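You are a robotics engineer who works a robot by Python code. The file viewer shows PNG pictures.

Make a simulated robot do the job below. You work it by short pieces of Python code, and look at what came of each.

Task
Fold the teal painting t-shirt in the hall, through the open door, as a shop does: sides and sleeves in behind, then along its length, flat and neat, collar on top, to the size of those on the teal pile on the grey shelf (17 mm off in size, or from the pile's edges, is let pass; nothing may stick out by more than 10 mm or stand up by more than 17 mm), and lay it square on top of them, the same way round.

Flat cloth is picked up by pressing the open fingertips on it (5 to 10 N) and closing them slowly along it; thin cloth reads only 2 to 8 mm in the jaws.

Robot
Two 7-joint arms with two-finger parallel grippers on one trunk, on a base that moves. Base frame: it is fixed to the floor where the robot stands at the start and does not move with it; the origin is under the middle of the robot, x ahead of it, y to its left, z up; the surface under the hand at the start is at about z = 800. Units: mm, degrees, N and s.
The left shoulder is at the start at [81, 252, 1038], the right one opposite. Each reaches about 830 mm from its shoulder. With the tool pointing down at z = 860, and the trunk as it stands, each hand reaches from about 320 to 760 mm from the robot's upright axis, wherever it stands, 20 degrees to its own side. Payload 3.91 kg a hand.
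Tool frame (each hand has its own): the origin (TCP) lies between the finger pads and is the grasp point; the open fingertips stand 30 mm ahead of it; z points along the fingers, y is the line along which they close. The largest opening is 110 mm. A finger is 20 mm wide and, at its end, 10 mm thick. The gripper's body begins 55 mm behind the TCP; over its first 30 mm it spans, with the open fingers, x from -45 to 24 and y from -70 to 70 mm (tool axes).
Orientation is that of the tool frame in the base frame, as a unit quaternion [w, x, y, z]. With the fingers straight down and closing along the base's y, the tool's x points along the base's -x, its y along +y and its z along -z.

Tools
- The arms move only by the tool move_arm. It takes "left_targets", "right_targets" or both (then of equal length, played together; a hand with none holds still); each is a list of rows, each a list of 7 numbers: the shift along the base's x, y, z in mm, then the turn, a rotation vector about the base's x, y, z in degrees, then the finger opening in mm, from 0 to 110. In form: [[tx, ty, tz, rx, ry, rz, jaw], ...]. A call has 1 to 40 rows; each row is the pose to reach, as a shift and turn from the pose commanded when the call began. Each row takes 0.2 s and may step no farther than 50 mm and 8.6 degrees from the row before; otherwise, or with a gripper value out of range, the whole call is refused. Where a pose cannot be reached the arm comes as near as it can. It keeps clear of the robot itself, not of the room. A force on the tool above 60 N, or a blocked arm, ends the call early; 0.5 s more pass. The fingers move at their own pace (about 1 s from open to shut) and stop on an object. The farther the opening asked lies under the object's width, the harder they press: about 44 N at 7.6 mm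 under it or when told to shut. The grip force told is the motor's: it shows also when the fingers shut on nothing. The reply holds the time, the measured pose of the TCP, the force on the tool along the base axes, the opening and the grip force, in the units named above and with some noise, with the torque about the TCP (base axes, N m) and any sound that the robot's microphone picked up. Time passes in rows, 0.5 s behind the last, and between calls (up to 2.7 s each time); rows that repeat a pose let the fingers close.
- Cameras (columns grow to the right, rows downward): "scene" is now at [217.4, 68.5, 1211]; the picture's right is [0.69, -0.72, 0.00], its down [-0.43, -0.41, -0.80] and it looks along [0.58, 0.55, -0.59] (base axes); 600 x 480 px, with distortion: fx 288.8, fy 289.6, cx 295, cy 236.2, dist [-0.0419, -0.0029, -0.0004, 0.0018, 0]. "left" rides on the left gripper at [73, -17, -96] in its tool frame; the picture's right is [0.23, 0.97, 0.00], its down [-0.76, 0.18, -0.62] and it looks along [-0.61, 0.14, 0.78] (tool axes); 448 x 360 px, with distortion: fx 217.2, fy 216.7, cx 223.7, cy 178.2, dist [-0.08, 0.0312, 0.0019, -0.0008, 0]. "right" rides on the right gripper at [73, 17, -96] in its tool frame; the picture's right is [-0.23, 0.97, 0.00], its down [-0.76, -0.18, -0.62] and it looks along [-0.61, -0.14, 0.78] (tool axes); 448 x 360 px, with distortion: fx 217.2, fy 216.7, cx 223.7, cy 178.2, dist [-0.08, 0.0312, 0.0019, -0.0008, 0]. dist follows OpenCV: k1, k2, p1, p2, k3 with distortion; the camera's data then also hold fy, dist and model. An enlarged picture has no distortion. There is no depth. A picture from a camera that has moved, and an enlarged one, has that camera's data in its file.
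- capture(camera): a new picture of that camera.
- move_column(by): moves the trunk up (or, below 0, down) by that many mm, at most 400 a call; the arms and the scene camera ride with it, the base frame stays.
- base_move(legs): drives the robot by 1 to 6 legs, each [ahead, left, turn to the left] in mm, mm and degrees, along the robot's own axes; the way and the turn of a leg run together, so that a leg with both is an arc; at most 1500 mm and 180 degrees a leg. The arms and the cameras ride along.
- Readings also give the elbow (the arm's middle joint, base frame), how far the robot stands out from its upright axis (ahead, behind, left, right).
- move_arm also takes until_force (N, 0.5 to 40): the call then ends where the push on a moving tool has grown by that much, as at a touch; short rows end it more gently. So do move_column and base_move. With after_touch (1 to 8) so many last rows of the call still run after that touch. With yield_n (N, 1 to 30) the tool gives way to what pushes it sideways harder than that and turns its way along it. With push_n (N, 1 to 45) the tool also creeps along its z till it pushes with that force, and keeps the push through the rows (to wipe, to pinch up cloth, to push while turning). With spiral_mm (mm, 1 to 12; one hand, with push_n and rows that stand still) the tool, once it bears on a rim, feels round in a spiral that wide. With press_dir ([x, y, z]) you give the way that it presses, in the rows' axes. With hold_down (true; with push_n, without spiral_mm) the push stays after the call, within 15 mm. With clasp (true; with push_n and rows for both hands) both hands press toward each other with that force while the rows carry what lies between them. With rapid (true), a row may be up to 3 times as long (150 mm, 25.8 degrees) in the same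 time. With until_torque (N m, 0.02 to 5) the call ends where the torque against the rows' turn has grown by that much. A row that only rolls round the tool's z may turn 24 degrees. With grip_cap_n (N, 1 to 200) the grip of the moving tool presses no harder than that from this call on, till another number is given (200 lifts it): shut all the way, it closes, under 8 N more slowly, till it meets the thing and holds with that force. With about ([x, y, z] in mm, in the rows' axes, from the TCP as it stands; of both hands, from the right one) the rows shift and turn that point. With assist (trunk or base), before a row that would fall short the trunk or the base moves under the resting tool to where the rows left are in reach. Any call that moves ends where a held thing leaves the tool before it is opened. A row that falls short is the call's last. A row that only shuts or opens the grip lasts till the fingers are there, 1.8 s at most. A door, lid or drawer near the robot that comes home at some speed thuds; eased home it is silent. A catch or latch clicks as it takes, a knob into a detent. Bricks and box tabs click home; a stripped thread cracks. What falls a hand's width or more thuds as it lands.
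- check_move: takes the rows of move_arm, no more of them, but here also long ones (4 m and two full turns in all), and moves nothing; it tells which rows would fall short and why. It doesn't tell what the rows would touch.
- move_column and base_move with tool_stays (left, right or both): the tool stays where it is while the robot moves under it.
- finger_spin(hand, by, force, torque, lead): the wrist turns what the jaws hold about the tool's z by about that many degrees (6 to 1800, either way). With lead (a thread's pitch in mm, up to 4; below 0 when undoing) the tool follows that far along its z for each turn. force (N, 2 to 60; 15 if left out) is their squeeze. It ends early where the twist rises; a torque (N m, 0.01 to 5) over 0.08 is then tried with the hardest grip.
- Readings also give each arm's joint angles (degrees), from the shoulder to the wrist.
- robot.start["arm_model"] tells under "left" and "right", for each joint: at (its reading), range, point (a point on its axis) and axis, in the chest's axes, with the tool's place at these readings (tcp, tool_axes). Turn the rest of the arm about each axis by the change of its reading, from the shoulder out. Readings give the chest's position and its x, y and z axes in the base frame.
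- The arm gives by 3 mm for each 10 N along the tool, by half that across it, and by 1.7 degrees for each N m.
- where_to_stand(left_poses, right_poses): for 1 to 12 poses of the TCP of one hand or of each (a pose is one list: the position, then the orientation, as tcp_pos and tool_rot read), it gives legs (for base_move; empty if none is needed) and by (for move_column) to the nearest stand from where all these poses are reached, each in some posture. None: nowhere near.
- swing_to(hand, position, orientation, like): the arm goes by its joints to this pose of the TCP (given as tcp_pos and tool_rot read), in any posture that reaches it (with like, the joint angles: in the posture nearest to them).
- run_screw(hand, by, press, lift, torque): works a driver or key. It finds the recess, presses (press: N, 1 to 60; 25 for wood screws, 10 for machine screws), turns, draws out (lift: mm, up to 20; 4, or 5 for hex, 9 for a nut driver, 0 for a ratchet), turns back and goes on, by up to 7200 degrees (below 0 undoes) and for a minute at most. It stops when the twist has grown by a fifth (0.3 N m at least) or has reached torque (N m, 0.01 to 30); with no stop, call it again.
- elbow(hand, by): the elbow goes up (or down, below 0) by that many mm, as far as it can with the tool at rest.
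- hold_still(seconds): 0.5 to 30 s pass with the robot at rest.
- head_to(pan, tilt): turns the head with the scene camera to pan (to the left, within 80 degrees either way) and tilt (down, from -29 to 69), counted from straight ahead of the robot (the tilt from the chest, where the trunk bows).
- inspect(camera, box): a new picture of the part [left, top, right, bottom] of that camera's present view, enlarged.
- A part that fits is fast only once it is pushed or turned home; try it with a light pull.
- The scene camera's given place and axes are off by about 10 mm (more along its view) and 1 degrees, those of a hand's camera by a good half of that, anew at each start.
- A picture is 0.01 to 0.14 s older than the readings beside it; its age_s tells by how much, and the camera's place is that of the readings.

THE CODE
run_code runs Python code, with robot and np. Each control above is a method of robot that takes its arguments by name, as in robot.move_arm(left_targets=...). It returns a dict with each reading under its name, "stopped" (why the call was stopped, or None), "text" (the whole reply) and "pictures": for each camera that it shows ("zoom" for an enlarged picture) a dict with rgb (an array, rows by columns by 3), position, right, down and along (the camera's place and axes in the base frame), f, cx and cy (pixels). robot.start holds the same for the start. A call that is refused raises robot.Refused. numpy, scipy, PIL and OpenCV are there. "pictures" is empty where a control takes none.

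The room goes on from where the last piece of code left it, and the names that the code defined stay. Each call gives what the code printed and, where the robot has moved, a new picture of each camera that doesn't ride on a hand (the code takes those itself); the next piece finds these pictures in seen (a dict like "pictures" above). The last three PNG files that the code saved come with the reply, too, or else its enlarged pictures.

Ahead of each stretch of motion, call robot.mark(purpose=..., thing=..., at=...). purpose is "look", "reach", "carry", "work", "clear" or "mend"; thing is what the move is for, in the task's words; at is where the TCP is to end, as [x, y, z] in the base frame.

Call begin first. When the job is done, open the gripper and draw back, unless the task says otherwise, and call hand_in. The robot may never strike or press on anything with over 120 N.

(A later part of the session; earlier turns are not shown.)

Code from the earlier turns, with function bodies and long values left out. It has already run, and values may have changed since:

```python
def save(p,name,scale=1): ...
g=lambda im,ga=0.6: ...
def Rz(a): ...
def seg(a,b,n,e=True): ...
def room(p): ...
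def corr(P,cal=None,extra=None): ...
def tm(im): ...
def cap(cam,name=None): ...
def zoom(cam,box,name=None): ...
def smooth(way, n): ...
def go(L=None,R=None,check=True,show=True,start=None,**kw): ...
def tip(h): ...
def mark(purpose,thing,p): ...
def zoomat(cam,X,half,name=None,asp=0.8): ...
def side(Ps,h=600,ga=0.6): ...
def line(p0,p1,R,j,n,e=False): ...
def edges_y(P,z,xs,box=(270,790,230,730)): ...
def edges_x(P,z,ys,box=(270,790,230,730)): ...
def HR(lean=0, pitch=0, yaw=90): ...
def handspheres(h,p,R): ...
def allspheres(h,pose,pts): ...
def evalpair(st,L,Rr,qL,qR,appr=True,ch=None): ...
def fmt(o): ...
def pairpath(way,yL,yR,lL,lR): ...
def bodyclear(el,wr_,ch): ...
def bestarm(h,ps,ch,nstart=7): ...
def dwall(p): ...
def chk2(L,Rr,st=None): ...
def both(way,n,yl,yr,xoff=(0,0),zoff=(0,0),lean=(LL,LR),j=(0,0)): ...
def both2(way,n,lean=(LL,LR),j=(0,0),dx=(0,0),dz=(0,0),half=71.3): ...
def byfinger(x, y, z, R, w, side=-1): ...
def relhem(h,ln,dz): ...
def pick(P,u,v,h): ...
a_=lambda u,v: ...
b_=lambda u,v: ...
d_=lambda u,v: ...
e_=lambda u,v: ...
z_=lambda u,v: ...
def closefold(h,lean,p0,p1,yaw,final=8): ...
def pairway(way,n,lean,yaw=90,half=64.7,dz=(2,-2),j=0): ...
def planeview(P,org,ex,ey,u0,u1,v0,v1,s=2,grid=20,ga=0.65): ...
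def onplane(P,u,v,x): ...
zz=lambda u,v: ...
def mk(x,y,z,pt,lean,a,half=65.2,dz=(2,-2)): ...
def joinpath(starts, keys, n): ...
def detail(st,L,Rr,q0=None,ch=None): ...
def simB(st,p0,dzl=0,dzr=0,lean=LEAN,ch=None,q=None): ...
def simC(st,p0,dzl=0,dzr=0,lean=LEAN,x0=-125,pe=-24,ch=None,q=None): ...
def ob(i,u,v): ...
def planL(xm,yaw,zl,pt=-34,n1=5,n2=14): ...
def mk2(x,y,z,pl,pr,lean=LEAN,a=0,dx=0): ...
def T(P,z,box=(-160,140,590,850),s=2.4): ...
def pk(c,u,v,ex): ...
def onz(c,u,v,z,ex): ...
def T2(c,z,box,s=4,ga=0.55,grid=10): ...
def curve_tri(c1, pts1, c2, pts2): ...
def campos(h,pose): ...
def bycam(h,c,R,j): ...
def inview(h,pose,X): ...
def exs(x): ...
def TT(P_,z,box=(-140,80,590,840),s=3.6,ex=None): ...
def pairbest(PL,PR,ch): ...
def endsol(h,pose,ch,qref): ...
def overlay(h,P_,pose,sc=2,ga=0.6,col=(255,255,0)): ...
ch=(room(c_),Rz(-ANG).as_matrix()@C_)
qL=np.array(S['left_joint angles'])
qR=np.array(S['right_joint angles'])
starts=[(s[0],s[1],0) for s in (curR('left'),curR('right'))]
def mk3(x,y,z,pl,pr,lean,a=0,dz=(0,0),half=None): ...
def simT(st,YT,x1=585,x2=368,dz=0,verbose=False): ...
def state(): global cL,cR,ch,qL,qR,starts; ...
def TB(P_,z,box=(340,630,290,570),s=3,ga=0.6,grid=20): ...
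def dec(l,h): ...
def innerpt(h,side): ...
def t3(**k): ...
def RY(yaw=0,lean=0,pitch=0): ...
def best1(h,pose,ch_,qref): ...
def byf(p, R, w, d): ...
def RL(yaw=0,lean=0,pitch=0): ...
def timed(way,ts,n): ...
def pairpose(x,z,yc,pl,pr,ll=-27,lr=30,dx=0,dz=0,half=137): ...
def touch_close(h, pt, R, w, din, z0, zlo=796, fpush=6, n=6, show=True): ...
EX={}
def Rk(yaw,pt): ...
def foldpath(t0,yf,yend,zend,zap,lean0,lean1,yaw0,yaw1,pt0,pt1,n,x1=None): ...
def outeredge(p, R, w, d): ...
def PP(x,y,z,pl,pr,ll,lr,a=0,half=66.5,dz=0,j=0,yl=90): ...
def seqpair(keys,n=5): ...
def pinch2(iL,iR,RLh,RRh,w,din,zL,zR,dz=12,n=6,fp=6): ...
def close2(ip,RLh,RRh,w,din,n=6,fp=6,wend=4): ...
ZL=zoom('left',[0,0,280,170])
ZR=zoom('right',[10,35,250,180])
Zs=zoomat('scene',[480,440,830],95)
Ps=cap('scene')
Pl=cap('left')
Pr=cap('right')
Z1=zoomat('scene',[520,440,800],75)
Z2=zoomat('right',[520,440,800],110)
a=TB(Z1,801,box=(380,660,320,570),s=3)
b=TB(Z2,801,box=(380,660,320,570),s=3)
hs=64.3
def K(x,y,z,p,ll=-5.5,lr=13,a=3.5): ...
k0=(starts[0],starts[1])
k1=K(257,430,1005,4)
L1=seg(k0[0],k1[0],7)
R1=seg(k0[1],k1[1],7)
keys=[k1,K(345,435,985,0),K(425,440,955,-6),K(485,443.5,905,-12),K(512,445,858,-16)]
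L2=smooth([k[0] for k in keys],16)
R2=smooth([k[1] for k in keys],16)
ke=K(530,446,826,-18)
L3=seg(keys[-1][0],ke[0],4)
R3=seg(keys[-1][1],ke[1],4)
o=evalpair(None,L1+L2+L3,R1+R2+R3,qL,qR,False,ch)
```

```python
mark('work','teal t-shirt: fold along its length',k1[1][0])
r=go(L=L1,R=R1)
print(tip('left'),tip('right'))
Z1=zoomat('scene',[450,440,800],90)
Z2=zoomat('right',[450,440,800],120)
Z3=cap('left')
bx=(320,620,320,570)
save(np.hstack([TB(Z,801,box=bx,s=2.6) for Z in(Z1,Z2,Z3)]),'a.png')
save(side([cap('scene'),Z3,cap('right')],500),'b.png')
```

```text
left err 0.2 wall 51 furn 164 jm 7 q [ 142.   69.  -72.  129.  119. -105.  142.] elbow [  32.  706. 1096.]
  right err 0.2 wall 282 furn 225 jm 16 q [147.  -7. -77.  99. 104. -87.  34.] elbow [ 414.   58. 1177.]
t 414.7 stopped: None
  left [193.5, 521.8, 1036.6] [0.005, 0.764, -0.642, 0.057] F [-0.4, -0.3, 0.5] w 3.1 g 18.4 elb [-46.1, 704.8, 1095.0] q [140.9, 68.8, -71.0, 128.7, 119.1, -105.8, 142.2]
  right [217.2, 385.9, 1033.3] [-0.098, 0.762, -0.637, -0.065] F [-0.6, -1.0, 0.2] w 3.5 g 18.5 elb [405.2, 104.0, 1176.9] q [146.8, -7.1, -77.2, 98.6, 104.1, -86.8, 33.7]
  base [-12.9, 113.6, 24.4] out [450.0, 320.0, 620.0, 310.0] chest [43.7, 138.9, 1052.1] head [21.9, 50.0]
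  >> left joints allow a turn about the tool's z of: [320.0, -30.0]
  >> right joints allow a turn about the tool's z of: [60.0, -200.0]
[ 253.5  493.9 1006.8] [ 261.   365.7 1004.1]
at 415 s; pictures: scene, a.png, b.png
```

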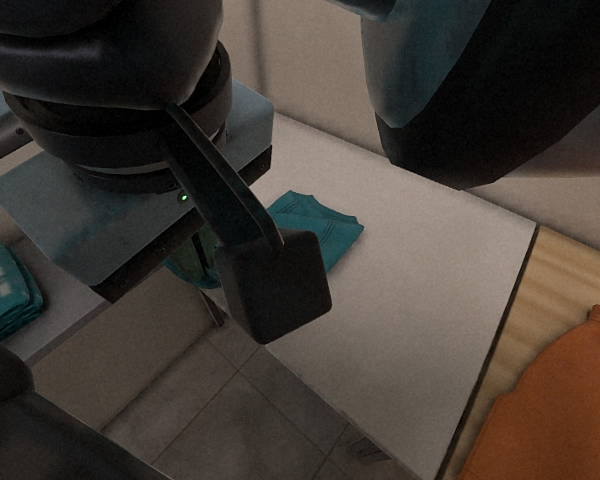

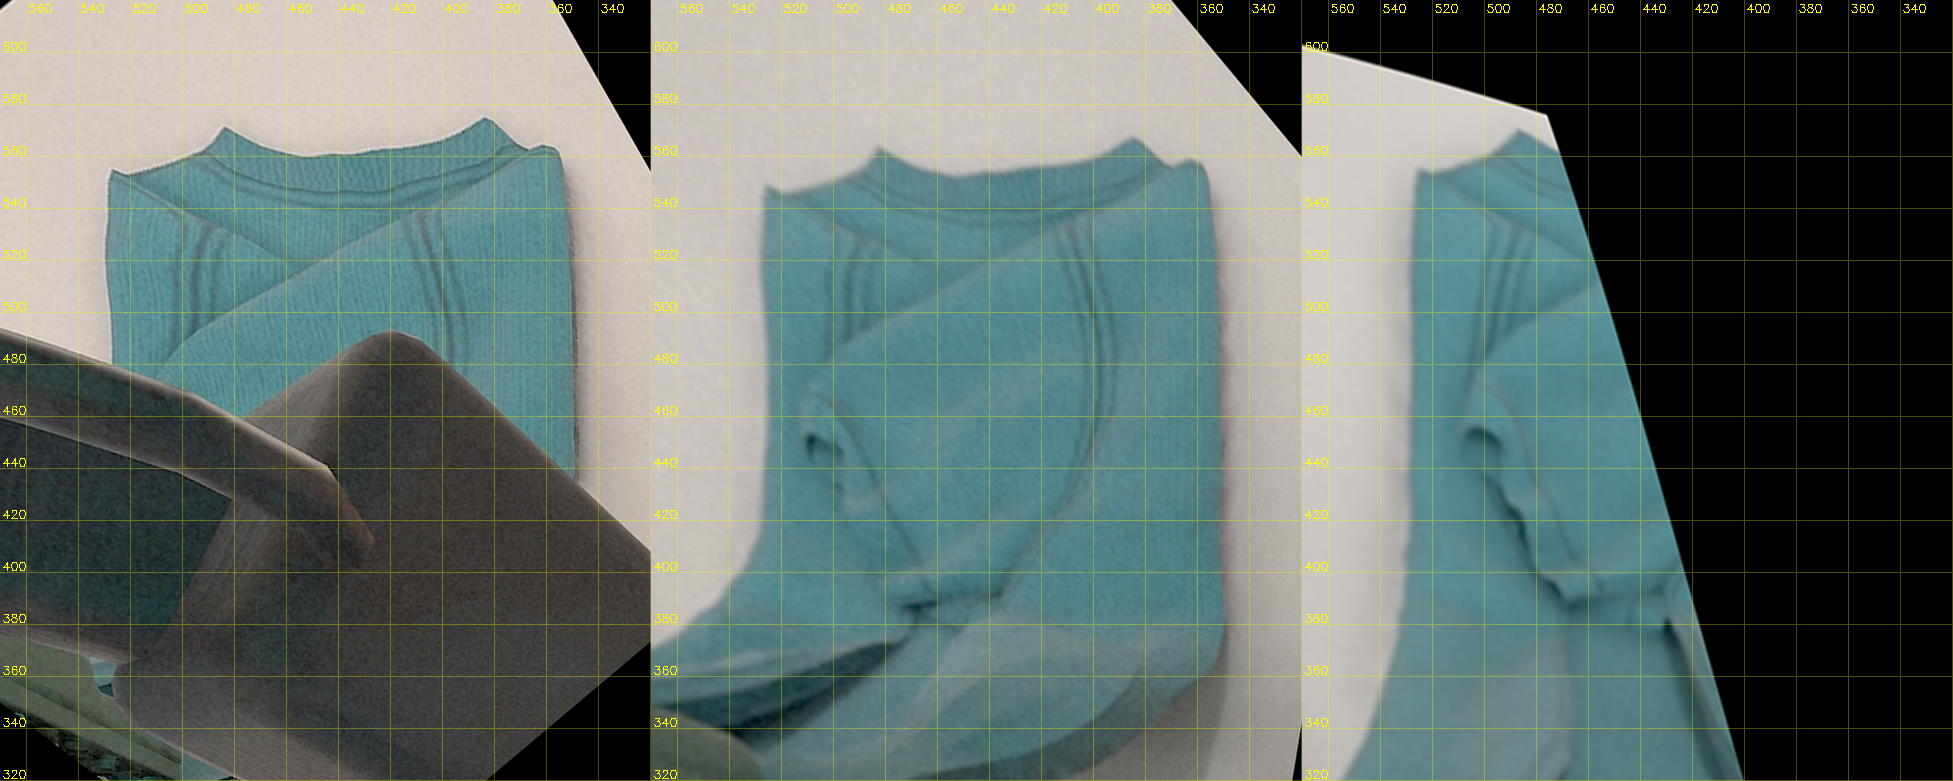

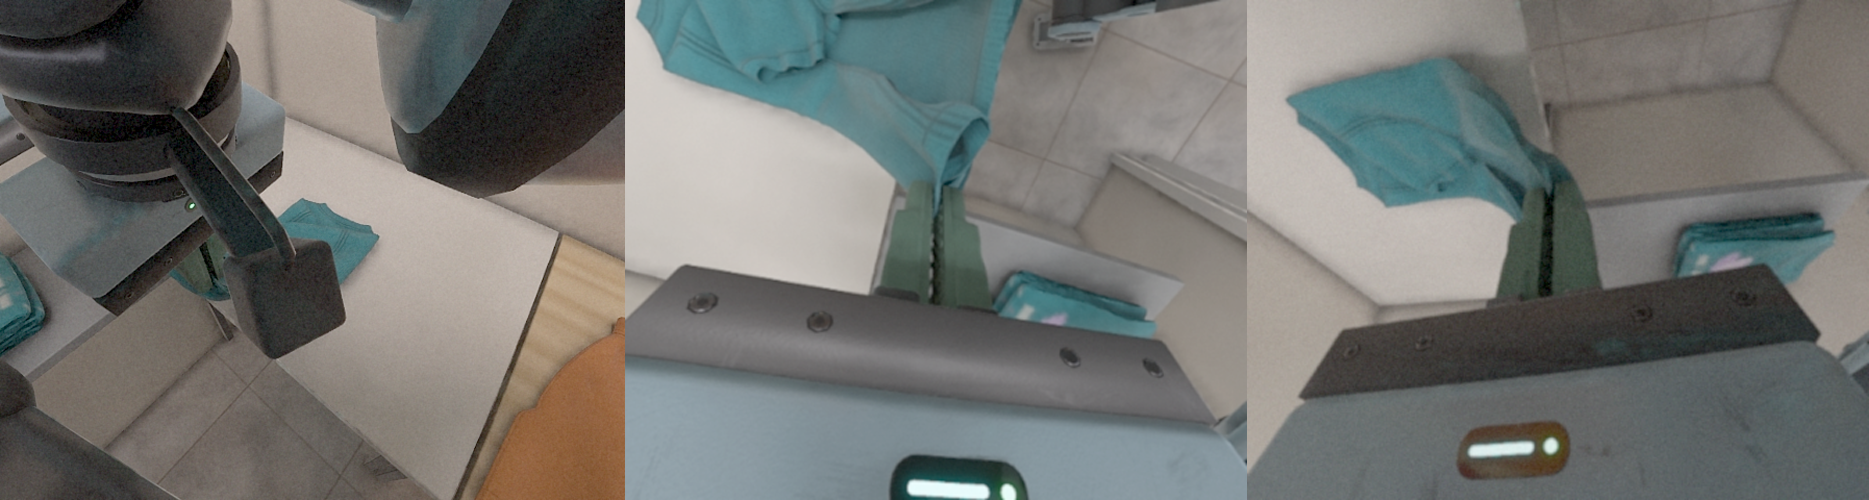

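```python
state()
keys=[(starts[0],starts[1]),K(345,434,985,0),K(428,438,955,-6,a=3),K(488,440,905,-12,a=2.5),K(515,441,856,-16,a=2.5)]
L2=smooth([k[0] for k in keys],18); R2=smooth([k[1] for k in keys],18)
o=evalpair(None,L2,R2,qL,qR,False,ch); print(fmt(o))
mark('work','teal t-shirt: fold along its length',keys[-1][1][0])
r=go(L=L2,R=R2)
print(tip('left'),tip('right'))
Z1=zoomat('scene',[460,440,810],90)
Pl=cap('left'); Pr=cap('right')
save(Z1,'a.png',1.5 if Z1['rgb'].shape[1]<1000 else 1)
save(side([Pl,Pr],760),'b.png')
```

```text
l err 0 jm 7 wall 53 furn 163 body 198 | r err 0 jm 17 wall 145 furn 154 body -0 | pair 16
  left err 0.3 wall 53 furn 163 jm 7 q [ 125.   23.  -88.   55.  100. -107.  109.] elbow [ 267.  575. 1051.]
  right err 0.3 wall 145 furn 154 jm 17 q [123.  -4. -84.  50. 105. -88. -19.] elbow [ 451.   49. 1041.]
t 419.0 stopped: None
  left [459.2, 563.9, 886.1] [0.135, 0.757, -0.638, -0.051] F [-0.6, -0.6, 0.6] w 3.1 g 19.2 elb [198.9, 603.0, 1051.0] q [125.0, 23.5, -87.8, 55.9, 100.0, -106.3, 109.3]
  right [481.3, 427.4, 884.4] [0.03, 0.739, -0.65, -0.174] F [-0.2, -1.0, 1.1] w 3.5 g 18.9 elb [443.0, 99.9, 1040.1] q [122.5, -3.5, -83.0, 50.0, 103.9, -87.9, -19.0]
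  base [-13.0, 113.7, 24.4] out [730.0, 320.0, 430.0, 310.0] chest [43.5, 139.0, 1052.2] head [21.9, 50.0]
  >> left joints allow a turn about the tool's z of: [280.0, -60.0]
  >> right joints allow a turn about the tool's z of: [190.0, -150.0]
[512.2 505.  857.3] [518.4 376.6 856.3]
at 419 s; pictures: scene, a.png, b.png
```

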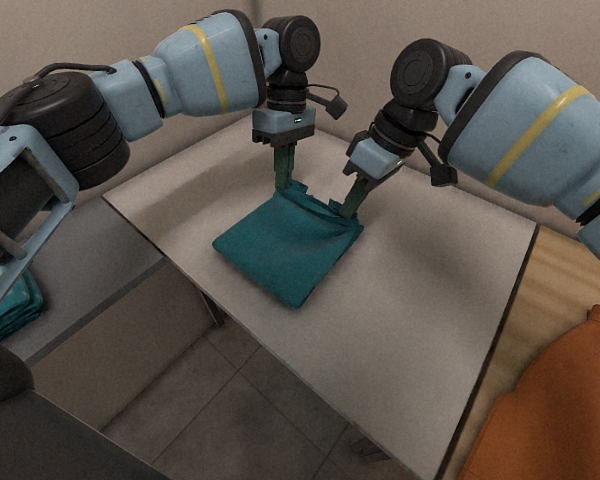

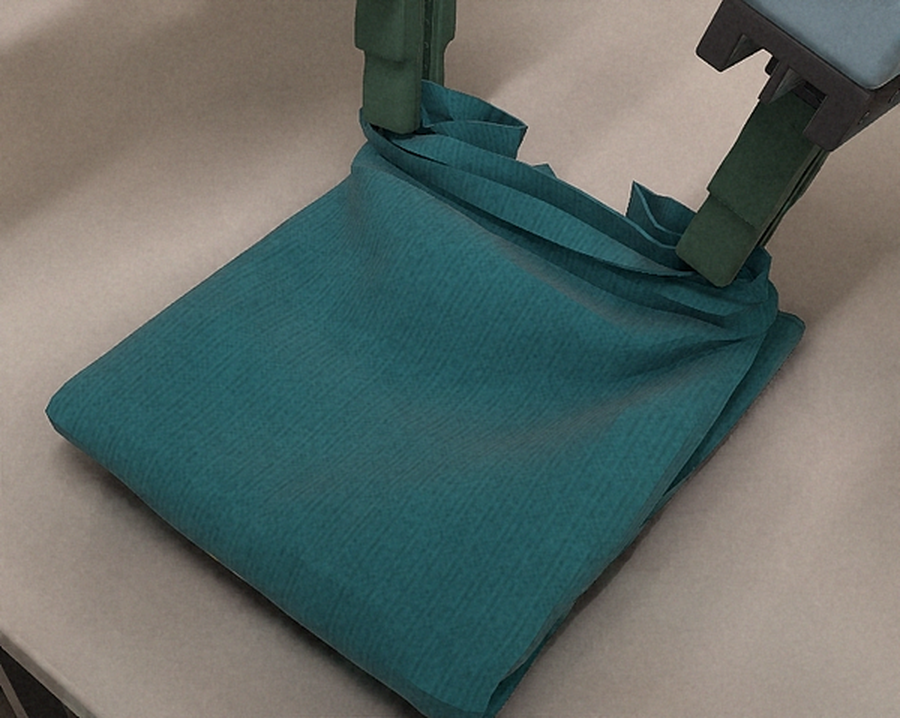

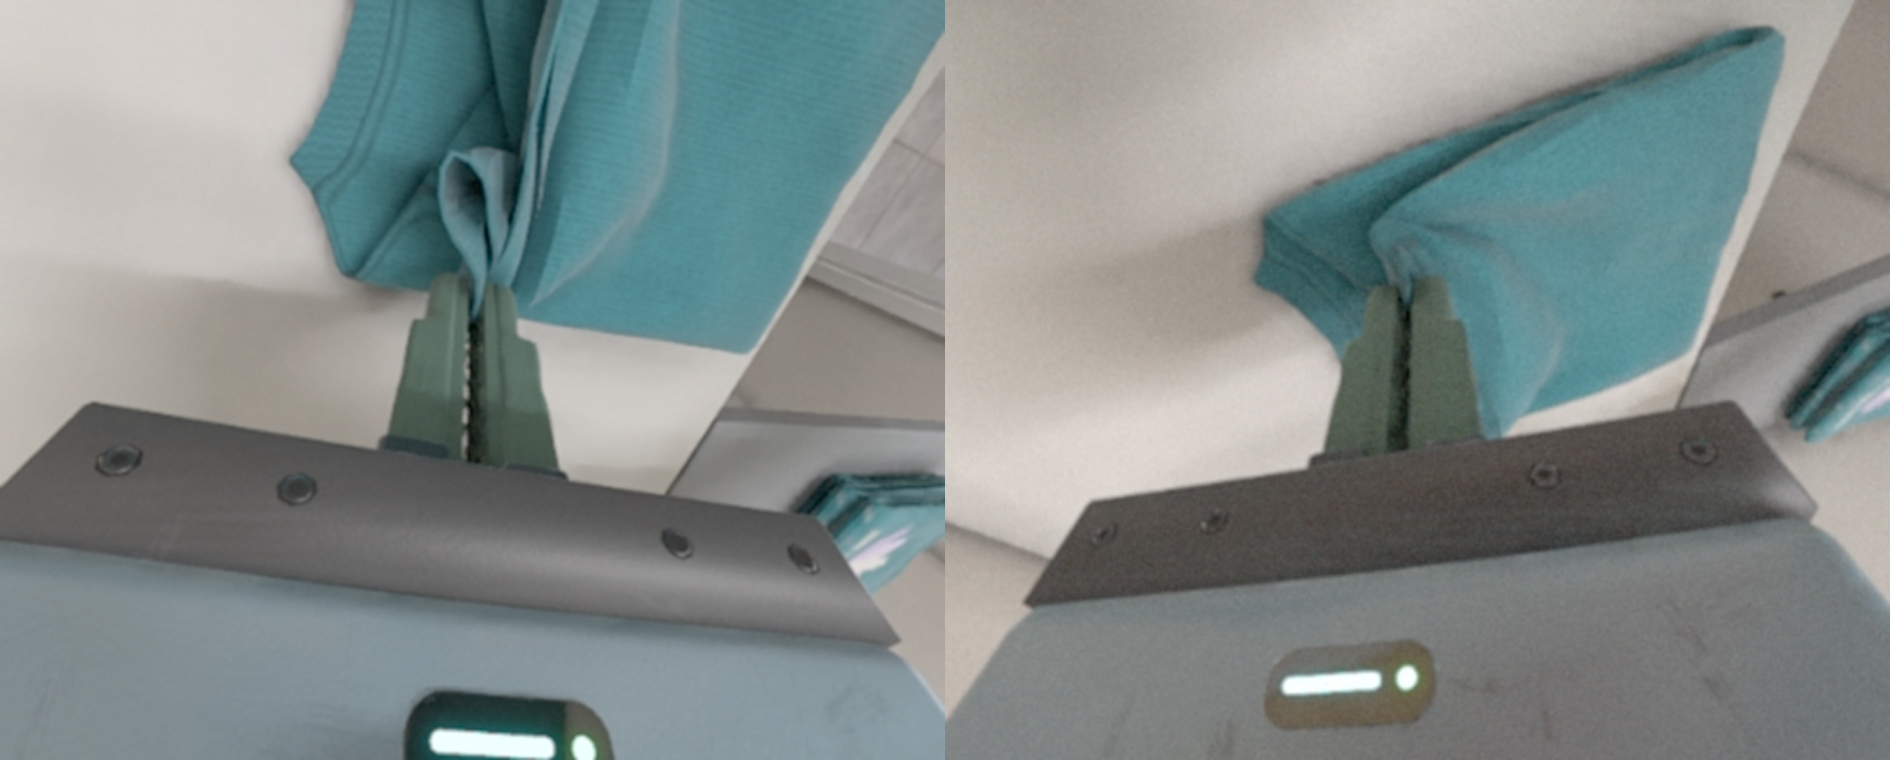

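```python
Z1=zoomat('scene',[450,440,810],105)
bx=(320,600,320,560)
save(np.hstack([TB(Z,806,box=bx,s=2.7) for Z in(Z1,Pl,Pr)]),'a.png')
PZ={'l':(Pl,760),'r':(Pr,760)}
print('far fold corner',t3(l=(752,350),r=(1692-945,355)))
print('far sh',onz('l',347,275,801,EX),'far collar',onz('l',291,160,800,EX))
print('near sh',onz('r',1268-945,212,801,EX),'near collar',onz('r',1254-945,280,800,EX),'near fold',onz('r',1783-945,42,806,EX))
```

```text
far fold corner (array([347.7, 517.3, 835.4]), array([0.4, 0.4]))
far sh [544.5 524.8 801. ] far collar [569.2 485.3 800. ]
near sh [553.8 356.6 801. ] near collar [571.3 382.6 800. ] near fold [332.9 354.9 806. ]
at 422 s; pictures: a.png
```

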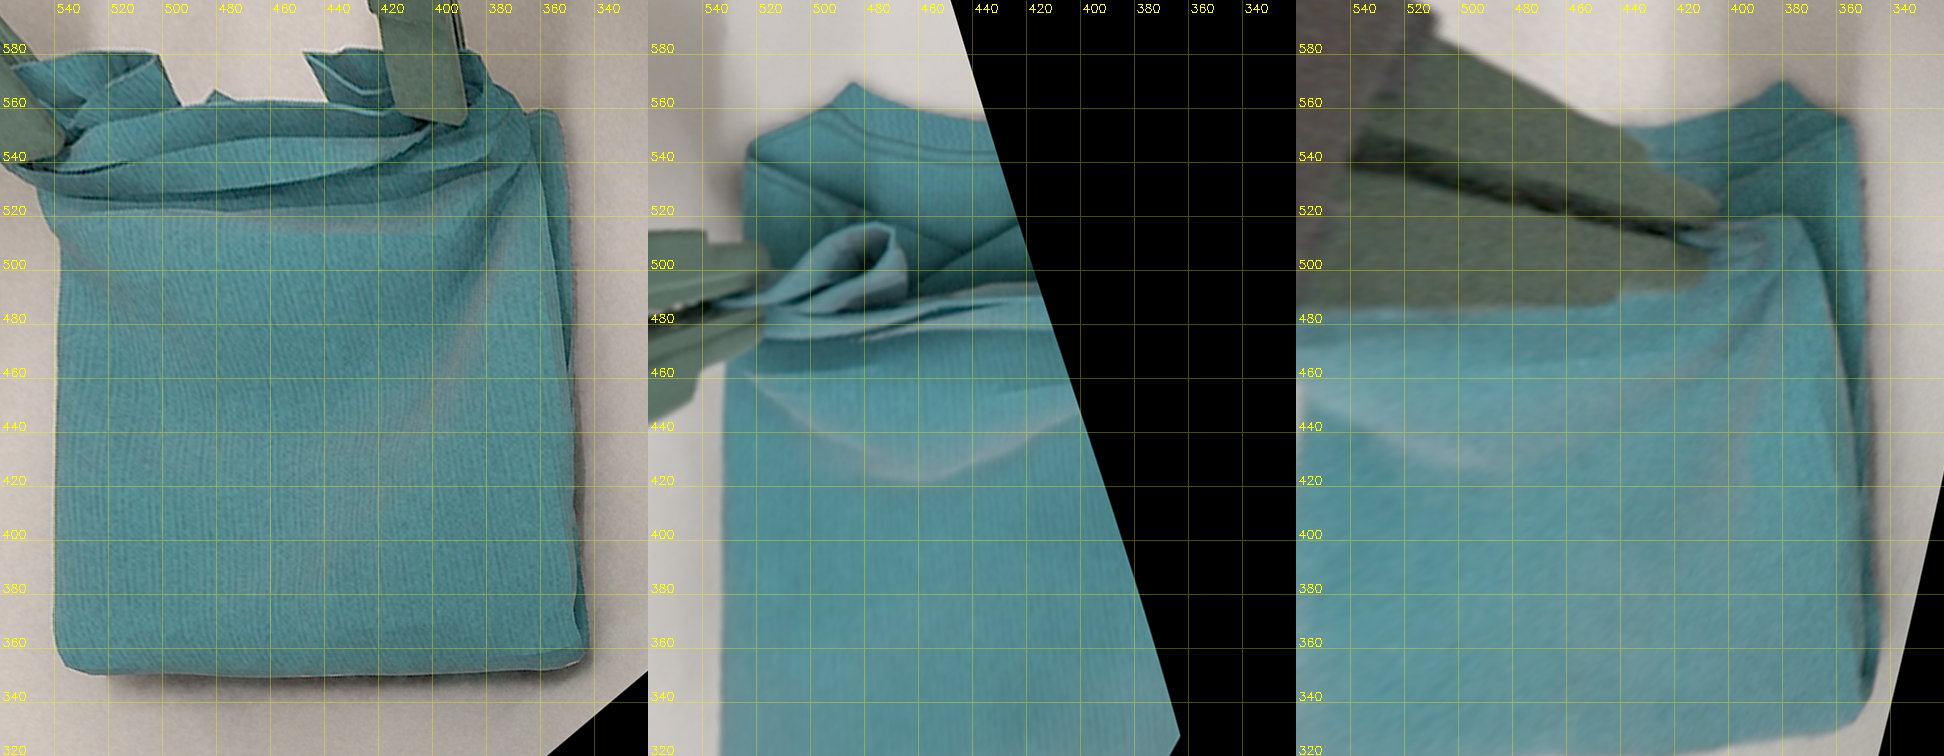

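```python
state()
ke=K(534,441,823,-18,a=2.5)
L3=seg(starts[0],ke[0],5);R3=seg(starts[1],ke[1],5)
mark('work','teal t-shirt: fold along its length',ke[1][0])
r=go(L=L3,R=R3)
print(tip('left'),tip('right'))
Z1=zoomat('scene',[455,440,810],100)
Pl=cap('left'); Pr=cap('right')
save(Z1,'a.png',1.3)
save(side([Pl,Pr],760),'b.png')
save(np.hstack([TB(Z,808,box=bx,s=2.7) for Z in(Z1,Pl,Pr)]),'c.png')
```

```text
left err 0.3 wall 126 furn 142 jm 9 q [ 123.   16.  -90.   42.   98. -106.  102.] elbow [ 289.  540. 1037.]
  right err 0.2 wall 119 furn 132 jm 15 q [120.  -8. -83.  38. 104. -88. -27.] elbow [ 440.   69. 1024.]
t 423.9 stopped: None
  left [479.1, 566.8, 854.2] [0.149, 0.755, -0.635, -0.064] F [-0.9, -0.8, 1.1] w 3.1 g 18.3 elb [224.8, 570.0, 1036.0] q [122.4, 16.3, -88.9, 42.0, 97.7, -106.2, 102.3]
  right [500.3, 429.6, 851.2] [0.046, 0.735, -0.651, -0.184] F [-0.6, -0.9, 1.2] w 3.5 g 19.0 elb [429.1, 119.0, 1022.9] q [119.6, -7.5, -82.9, 38.1, 103.3, -88.8, -27.0]
  base [-12.9, 113.7, 24.4] out [760.0, 320.0, 380.0, 310.0] chest [43.6, 138.9, 1052.2] head [21.9, 50.0]
  >> left joints allow a turn about the tool's z of: [270.0, -70.0]
  >> right joints allow a turn about the tool's z of: [200.0, -140.0]
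[531.2 505.6 825.8] [536.5 376.5 823.4]
at 424 s; pictures: scene, a.png, b.png, c.png
```

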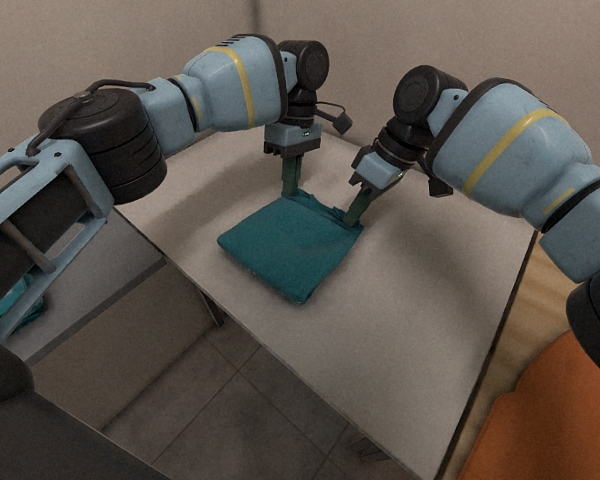

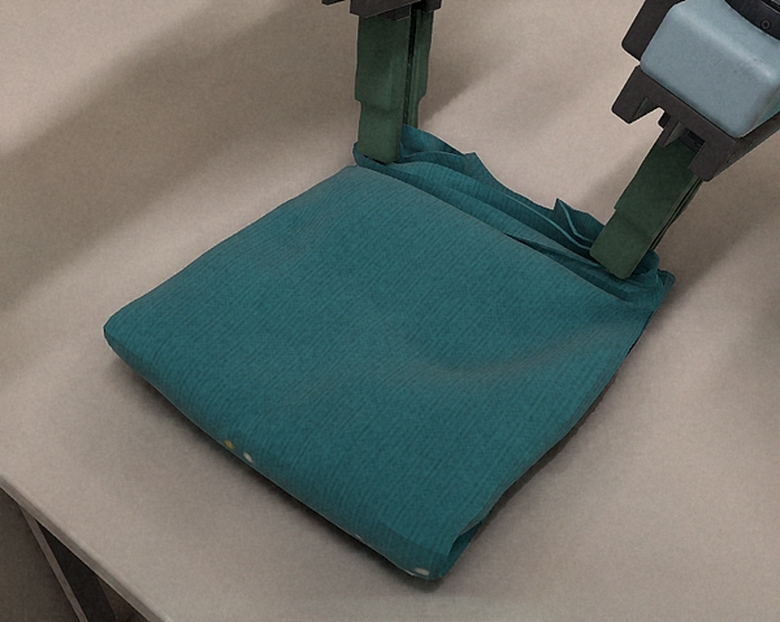

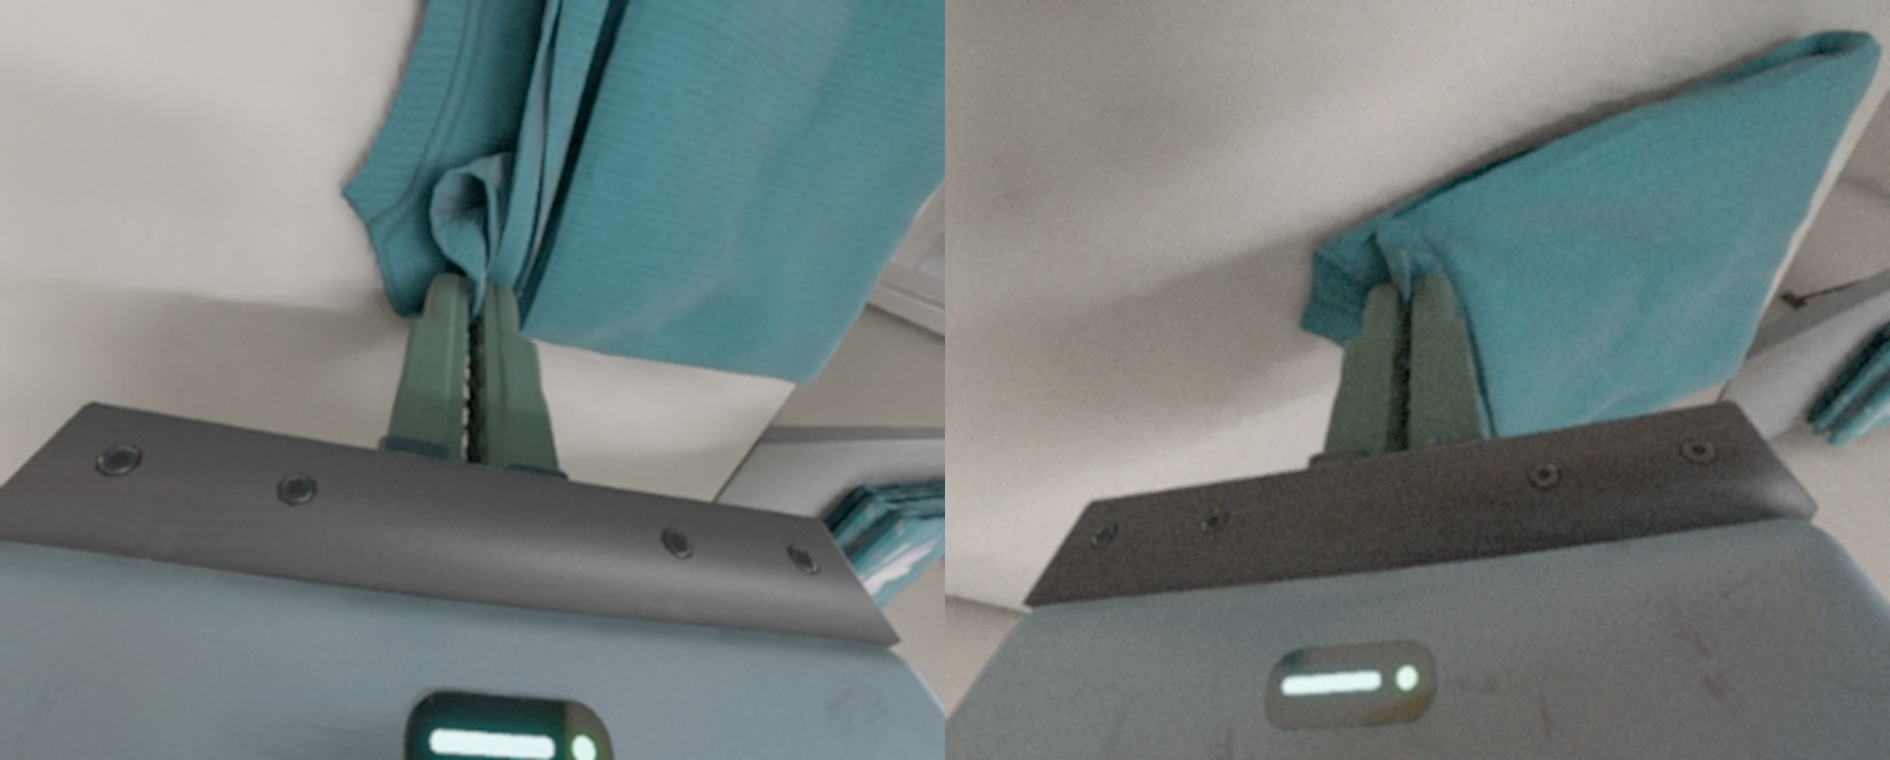

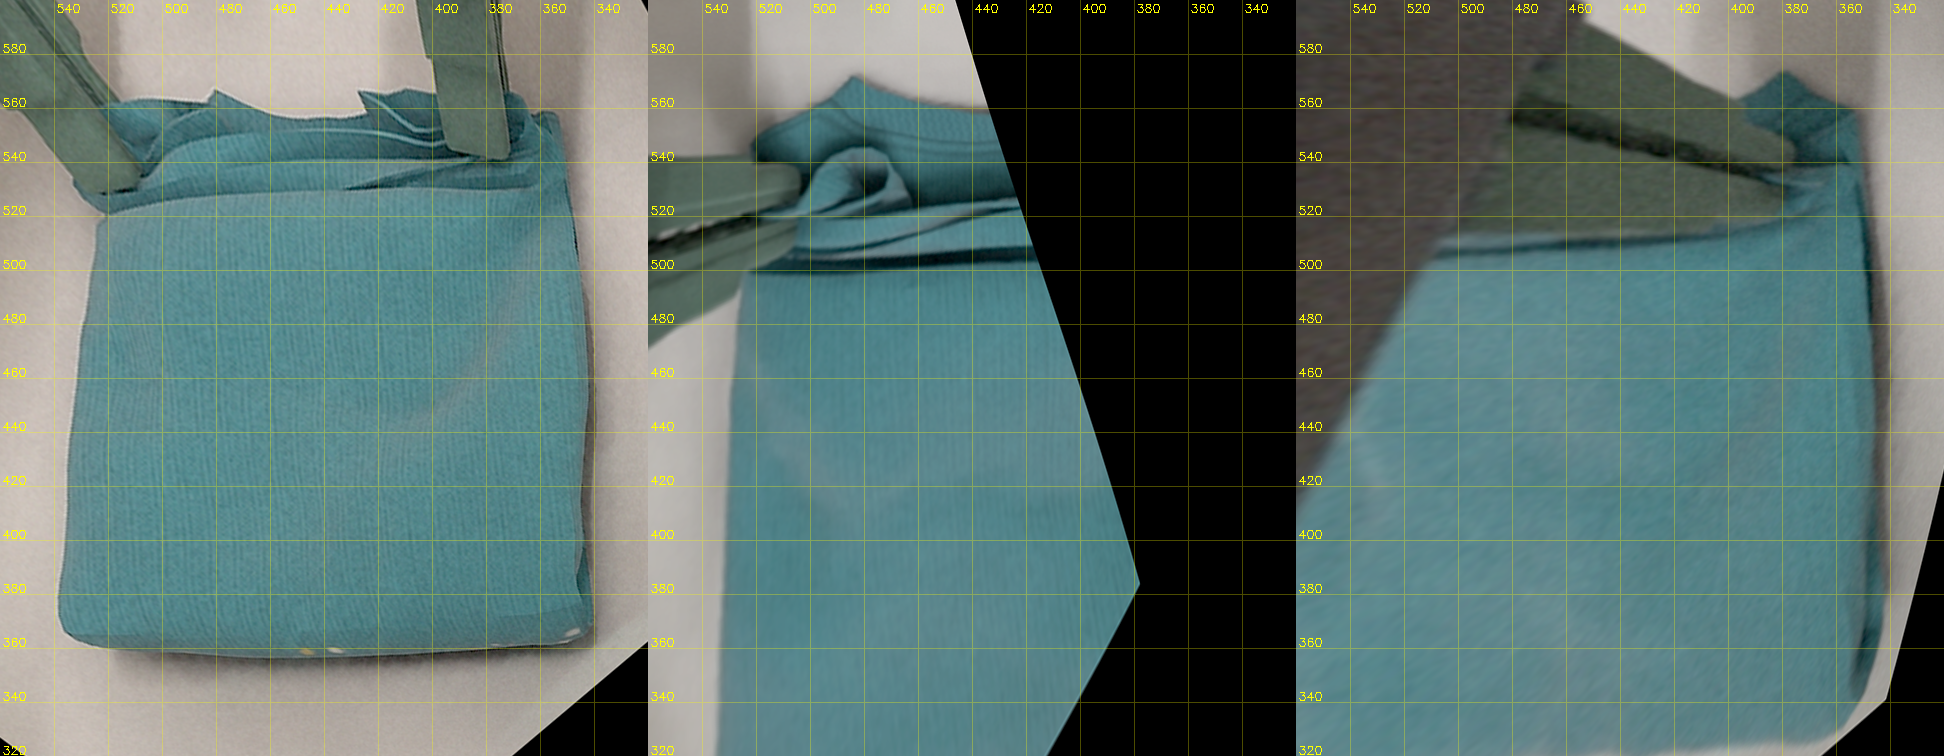

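```python
PZ={'l':(Pl,760),'r':(Pr,760),'s':(Z1,622)}
print(Z1['rgb'].shape)
print('far fold corner',t3(l=(808,382),r=(1738-945,372),s=(104,330)))
print('near fold corner',t3(r=(1878-945,42),s=(432,578)))
for z in(800,810,820): print(z,'farfold l',np.round(onz('l',808,382,z,EX)),'s',np.round(onz('s',104,330,z,EX)),'nearfold r',np.round(onz('r',1878-945,42,z,EX)),'s',np.round(onz('s',432,578,z,EX)))
ZL=zoom('left',[130,40,330,200]); ZR=zoom('right',[130,60,330,220]); Zs=zoomat('scene',[535,440,820],55)
save(side([ZL,ZR],780),'a.png'); save(g(Zs['rgb']),'b.png',1.3)
for c in('scene','left','right'): print(c,np.round(room(corr(cap(c))['position'])))
```

```text
(479, 600, 3)
far fold corner (array([354.4, 515.5, 835.1]), array([3.3, 1. , 2.5]))
near fold corner (array([361.6, 342.1, 822.3]), array([3.5, 3.5]))
800 farfold l [277. 540. 800.] s [368. 541. 800.] nearfold r [320. 360. 800.] s [370. 346. 800.]
810 farfold l [298. 534. 810.] s [364. 533. 810.] nearfold r [338. 354. 810.] s [366. 342. 810.]
820 farfold l [319. 528. 820.] s [360. 525. 820.] nearfold r [356. 347. 820.] s [362. 339. 820.]
scene [ 212.  220. 1196.]
left [587. 452. 948.]
right [559. 275. 935.]
at 424 s; pictures: a.png, b.png
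```

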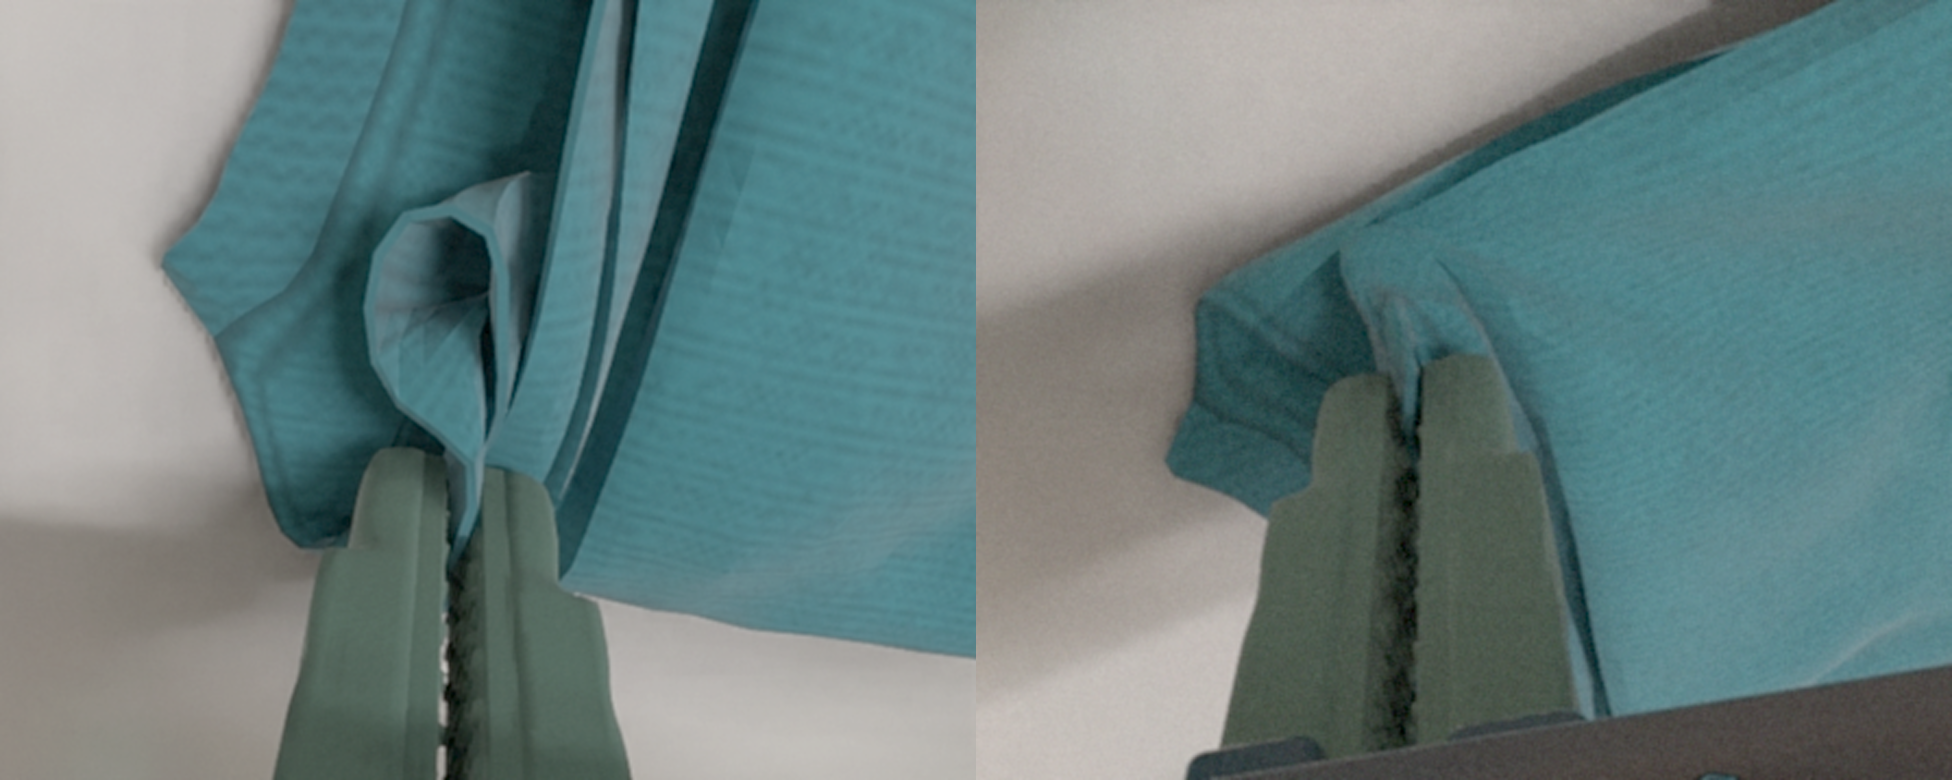

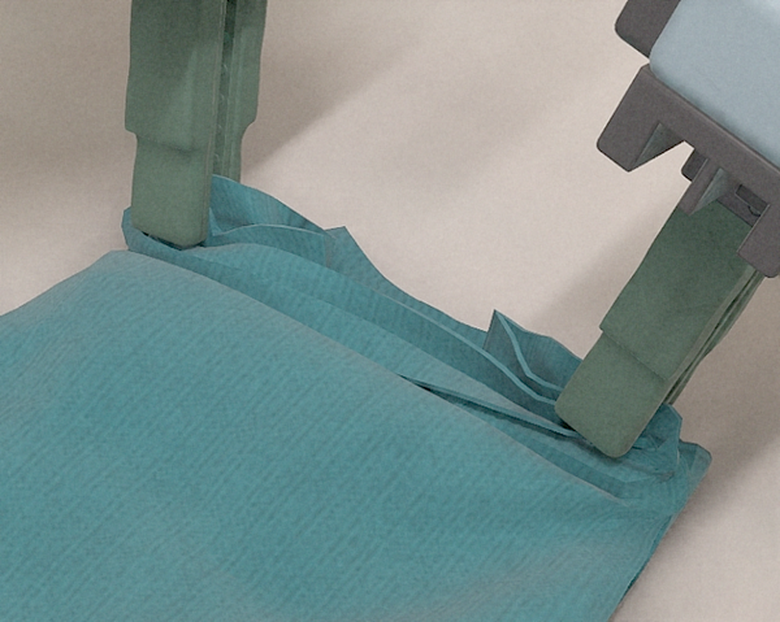

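```python
state()
din=np.array([-1.,0,0])
def KF(x,y,z,p,w,ll=-5.5,lr=13,a=2.5,half=64.3,dz=2):
    u=np.array([-np.sin(np.radians(a)),np.cos(np.radians(a)),0]); c=np.array([x,y,z],float)
    return byf(c+half*u+[0,0,dz],Rz(a)*HR(ll,p),w,din),byf(c-half*u,Rz(a)*HR(lr,p),w,din)
kA=K(542,441,821,-18,a=2.5)
kB=KF(543,441,820,-16,14)
kC=KF(574,442,816,-6,14)
kD=KF(560,441,850,-6,30)
LA=seg(starts[0],kA[0],3)+seg(kA[0],kB[0],2,False)+seg(kB[0],kC[0],5,False)+seg(kC[0],kD[0],4)
RA=seg(starts[1],kA[1],3)+seg(kA[1],kB[1],2,False)+seg(kB[1],kC[1],5,False)+seg(kC[1],kD[1],4)
print(fmt(evalpair(None,LA,RA,qL,qR,False,ch))); print(chk2(LA,RA))
for p in(-18,-14,-10):
  for x in(527,535,545):
    k=KF(x,441,811,p,38)
    print(p,x,fmt(evalpair(None,[k[0]],[k[1]],qL,qR,True,ch)),chk2([k[0]],[k[1]])[:60])
```

```text
l err 0 jm 9 wall 118 furn 140 body 180 | r err 0 jm 13 wall 110 furn 131 body 138 | pair 16
every row is in reach
-18 527 l err 0 jm 10 wall 115 furn 128 body 178 | r err 0 jm 12 wall 108 furn 120 body 137 | pair 16 every row is in reach
-18 535 l err 0 jm 9 wall 107 furn 129 body 167 | r err 0 jm 8 wall 100 furn 122 body 130 | pair 16 every row is in reach
-18 545 l err 6 jm 9 wall 99 furn 130 body 158 | r err 5 jm 6 wall 92 furn 123 body 124 | pair 16 left hand would fall short: row 1 (row 1: the arm is stretch
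-14 527 l err 0 jm 14 wall 129 furn 132 body 190 | r err 0 jm 16 wall 122 furn 123 body 143 | pair 16 every row is in reach
-14 535 l err 0 jm 13 wall 121 furn 132 body 184 | r err 0 jm 14 wall 114 furn 124 body 140 | pair 16 every row is in reach
-14 545 l err 0 jm 13 wall 111 furn 133 body 173 | r err 0 jm 11 wall 104 furn 125 body 135 | pair 16 every row is in reach
-10 527 l err 0 jm 17 wall 144 furn 134 body 200 | r err 0 jm 18 wall 136 furn 126 body 146 | pair 16 every row is in reach
-10 535 l err 0 jm 17 wall 136 furn 135 body 195 | r err 0 jm 17 wall 128 furn 127 body 144 | pair 16 every row is in reach
-10 545 l err 0 jm 17 wall 126 furn 135 body 187 | r err 0 jm 15 wall 118 furn 127 body 141 | pair 16 every row is in reach
at 424 s; pictures: scene
```

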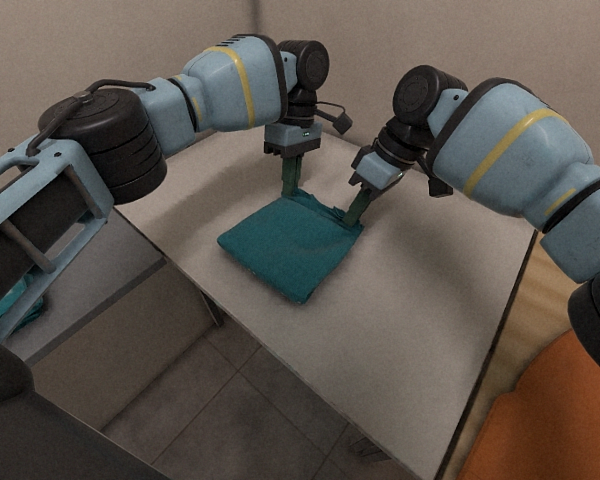

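```python
mark('work','teal t-shirt: lay the hem on the shoulders',kD[1][0])
r=go(L=LA,R=RA)
print(tip('left'),tip('right'))
Z1=zoomat('scene',[465,440,810],100)
Pl=cap('left'); Pr=cap('right')
save(g(Z1['rgb']),'a.png',1.7)
save(side([Pl,Pr],760),'b.png')
save(np.hstack([TB(Z,812,box=bx,s=2.7) for Z in(Z1,Pl,Pr)]),'c.png')
```

```text
left err 0.2 wall 118 furn 140 jm 9 q [125.  17. -87.  44.  95. -98. 102.] elbow [ 286.  544. 1052.]
  right err 0.2 wall 110 furn 131 jm 13 q [124.  -7. -85.  40.  98. -84. -28.] elbow [ 443.   65. 1046.]
t 427.8 stopped: None
  left [513.8, 570.8, 880.0] [0.072, 0.758, -0.648, 0.0] F [-0.6, -0.4, 0.4] w 30.4 g 0.0 elb [224.0, 572.2, 1054.0] q [125.9, 16.8, -89.4, 43.4, 97.1, -97.6, 101.7]
  right [536.1, 434.1, 878.0] [-0.032, 0.749, -0.65, -0.123] F [-0.5, -0.9, 0.4] w 29.7 g 0.1 elb [433.0, 115.1, 1048.0] q [124.5, -6.7, -86.5, 39.3, 99.8, -84.2, -27.8]
  base [-12.9, 113.7, 24.4] out [750.0, 320.0, 390.0, 310.0] chest [44.2, 139.1, 1051.5] head [21.9, 50.0]
  >> left joints allow a turn about the tool's z of: [270.0, -70.0]
  >> right joints allow a turn about the tool's z of: [200.0, -140.0]
[572.  506.  850.3] [578.2 377.3 849. ]
at 428 s; pictures: scene, a.png, b.png, c.png
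```

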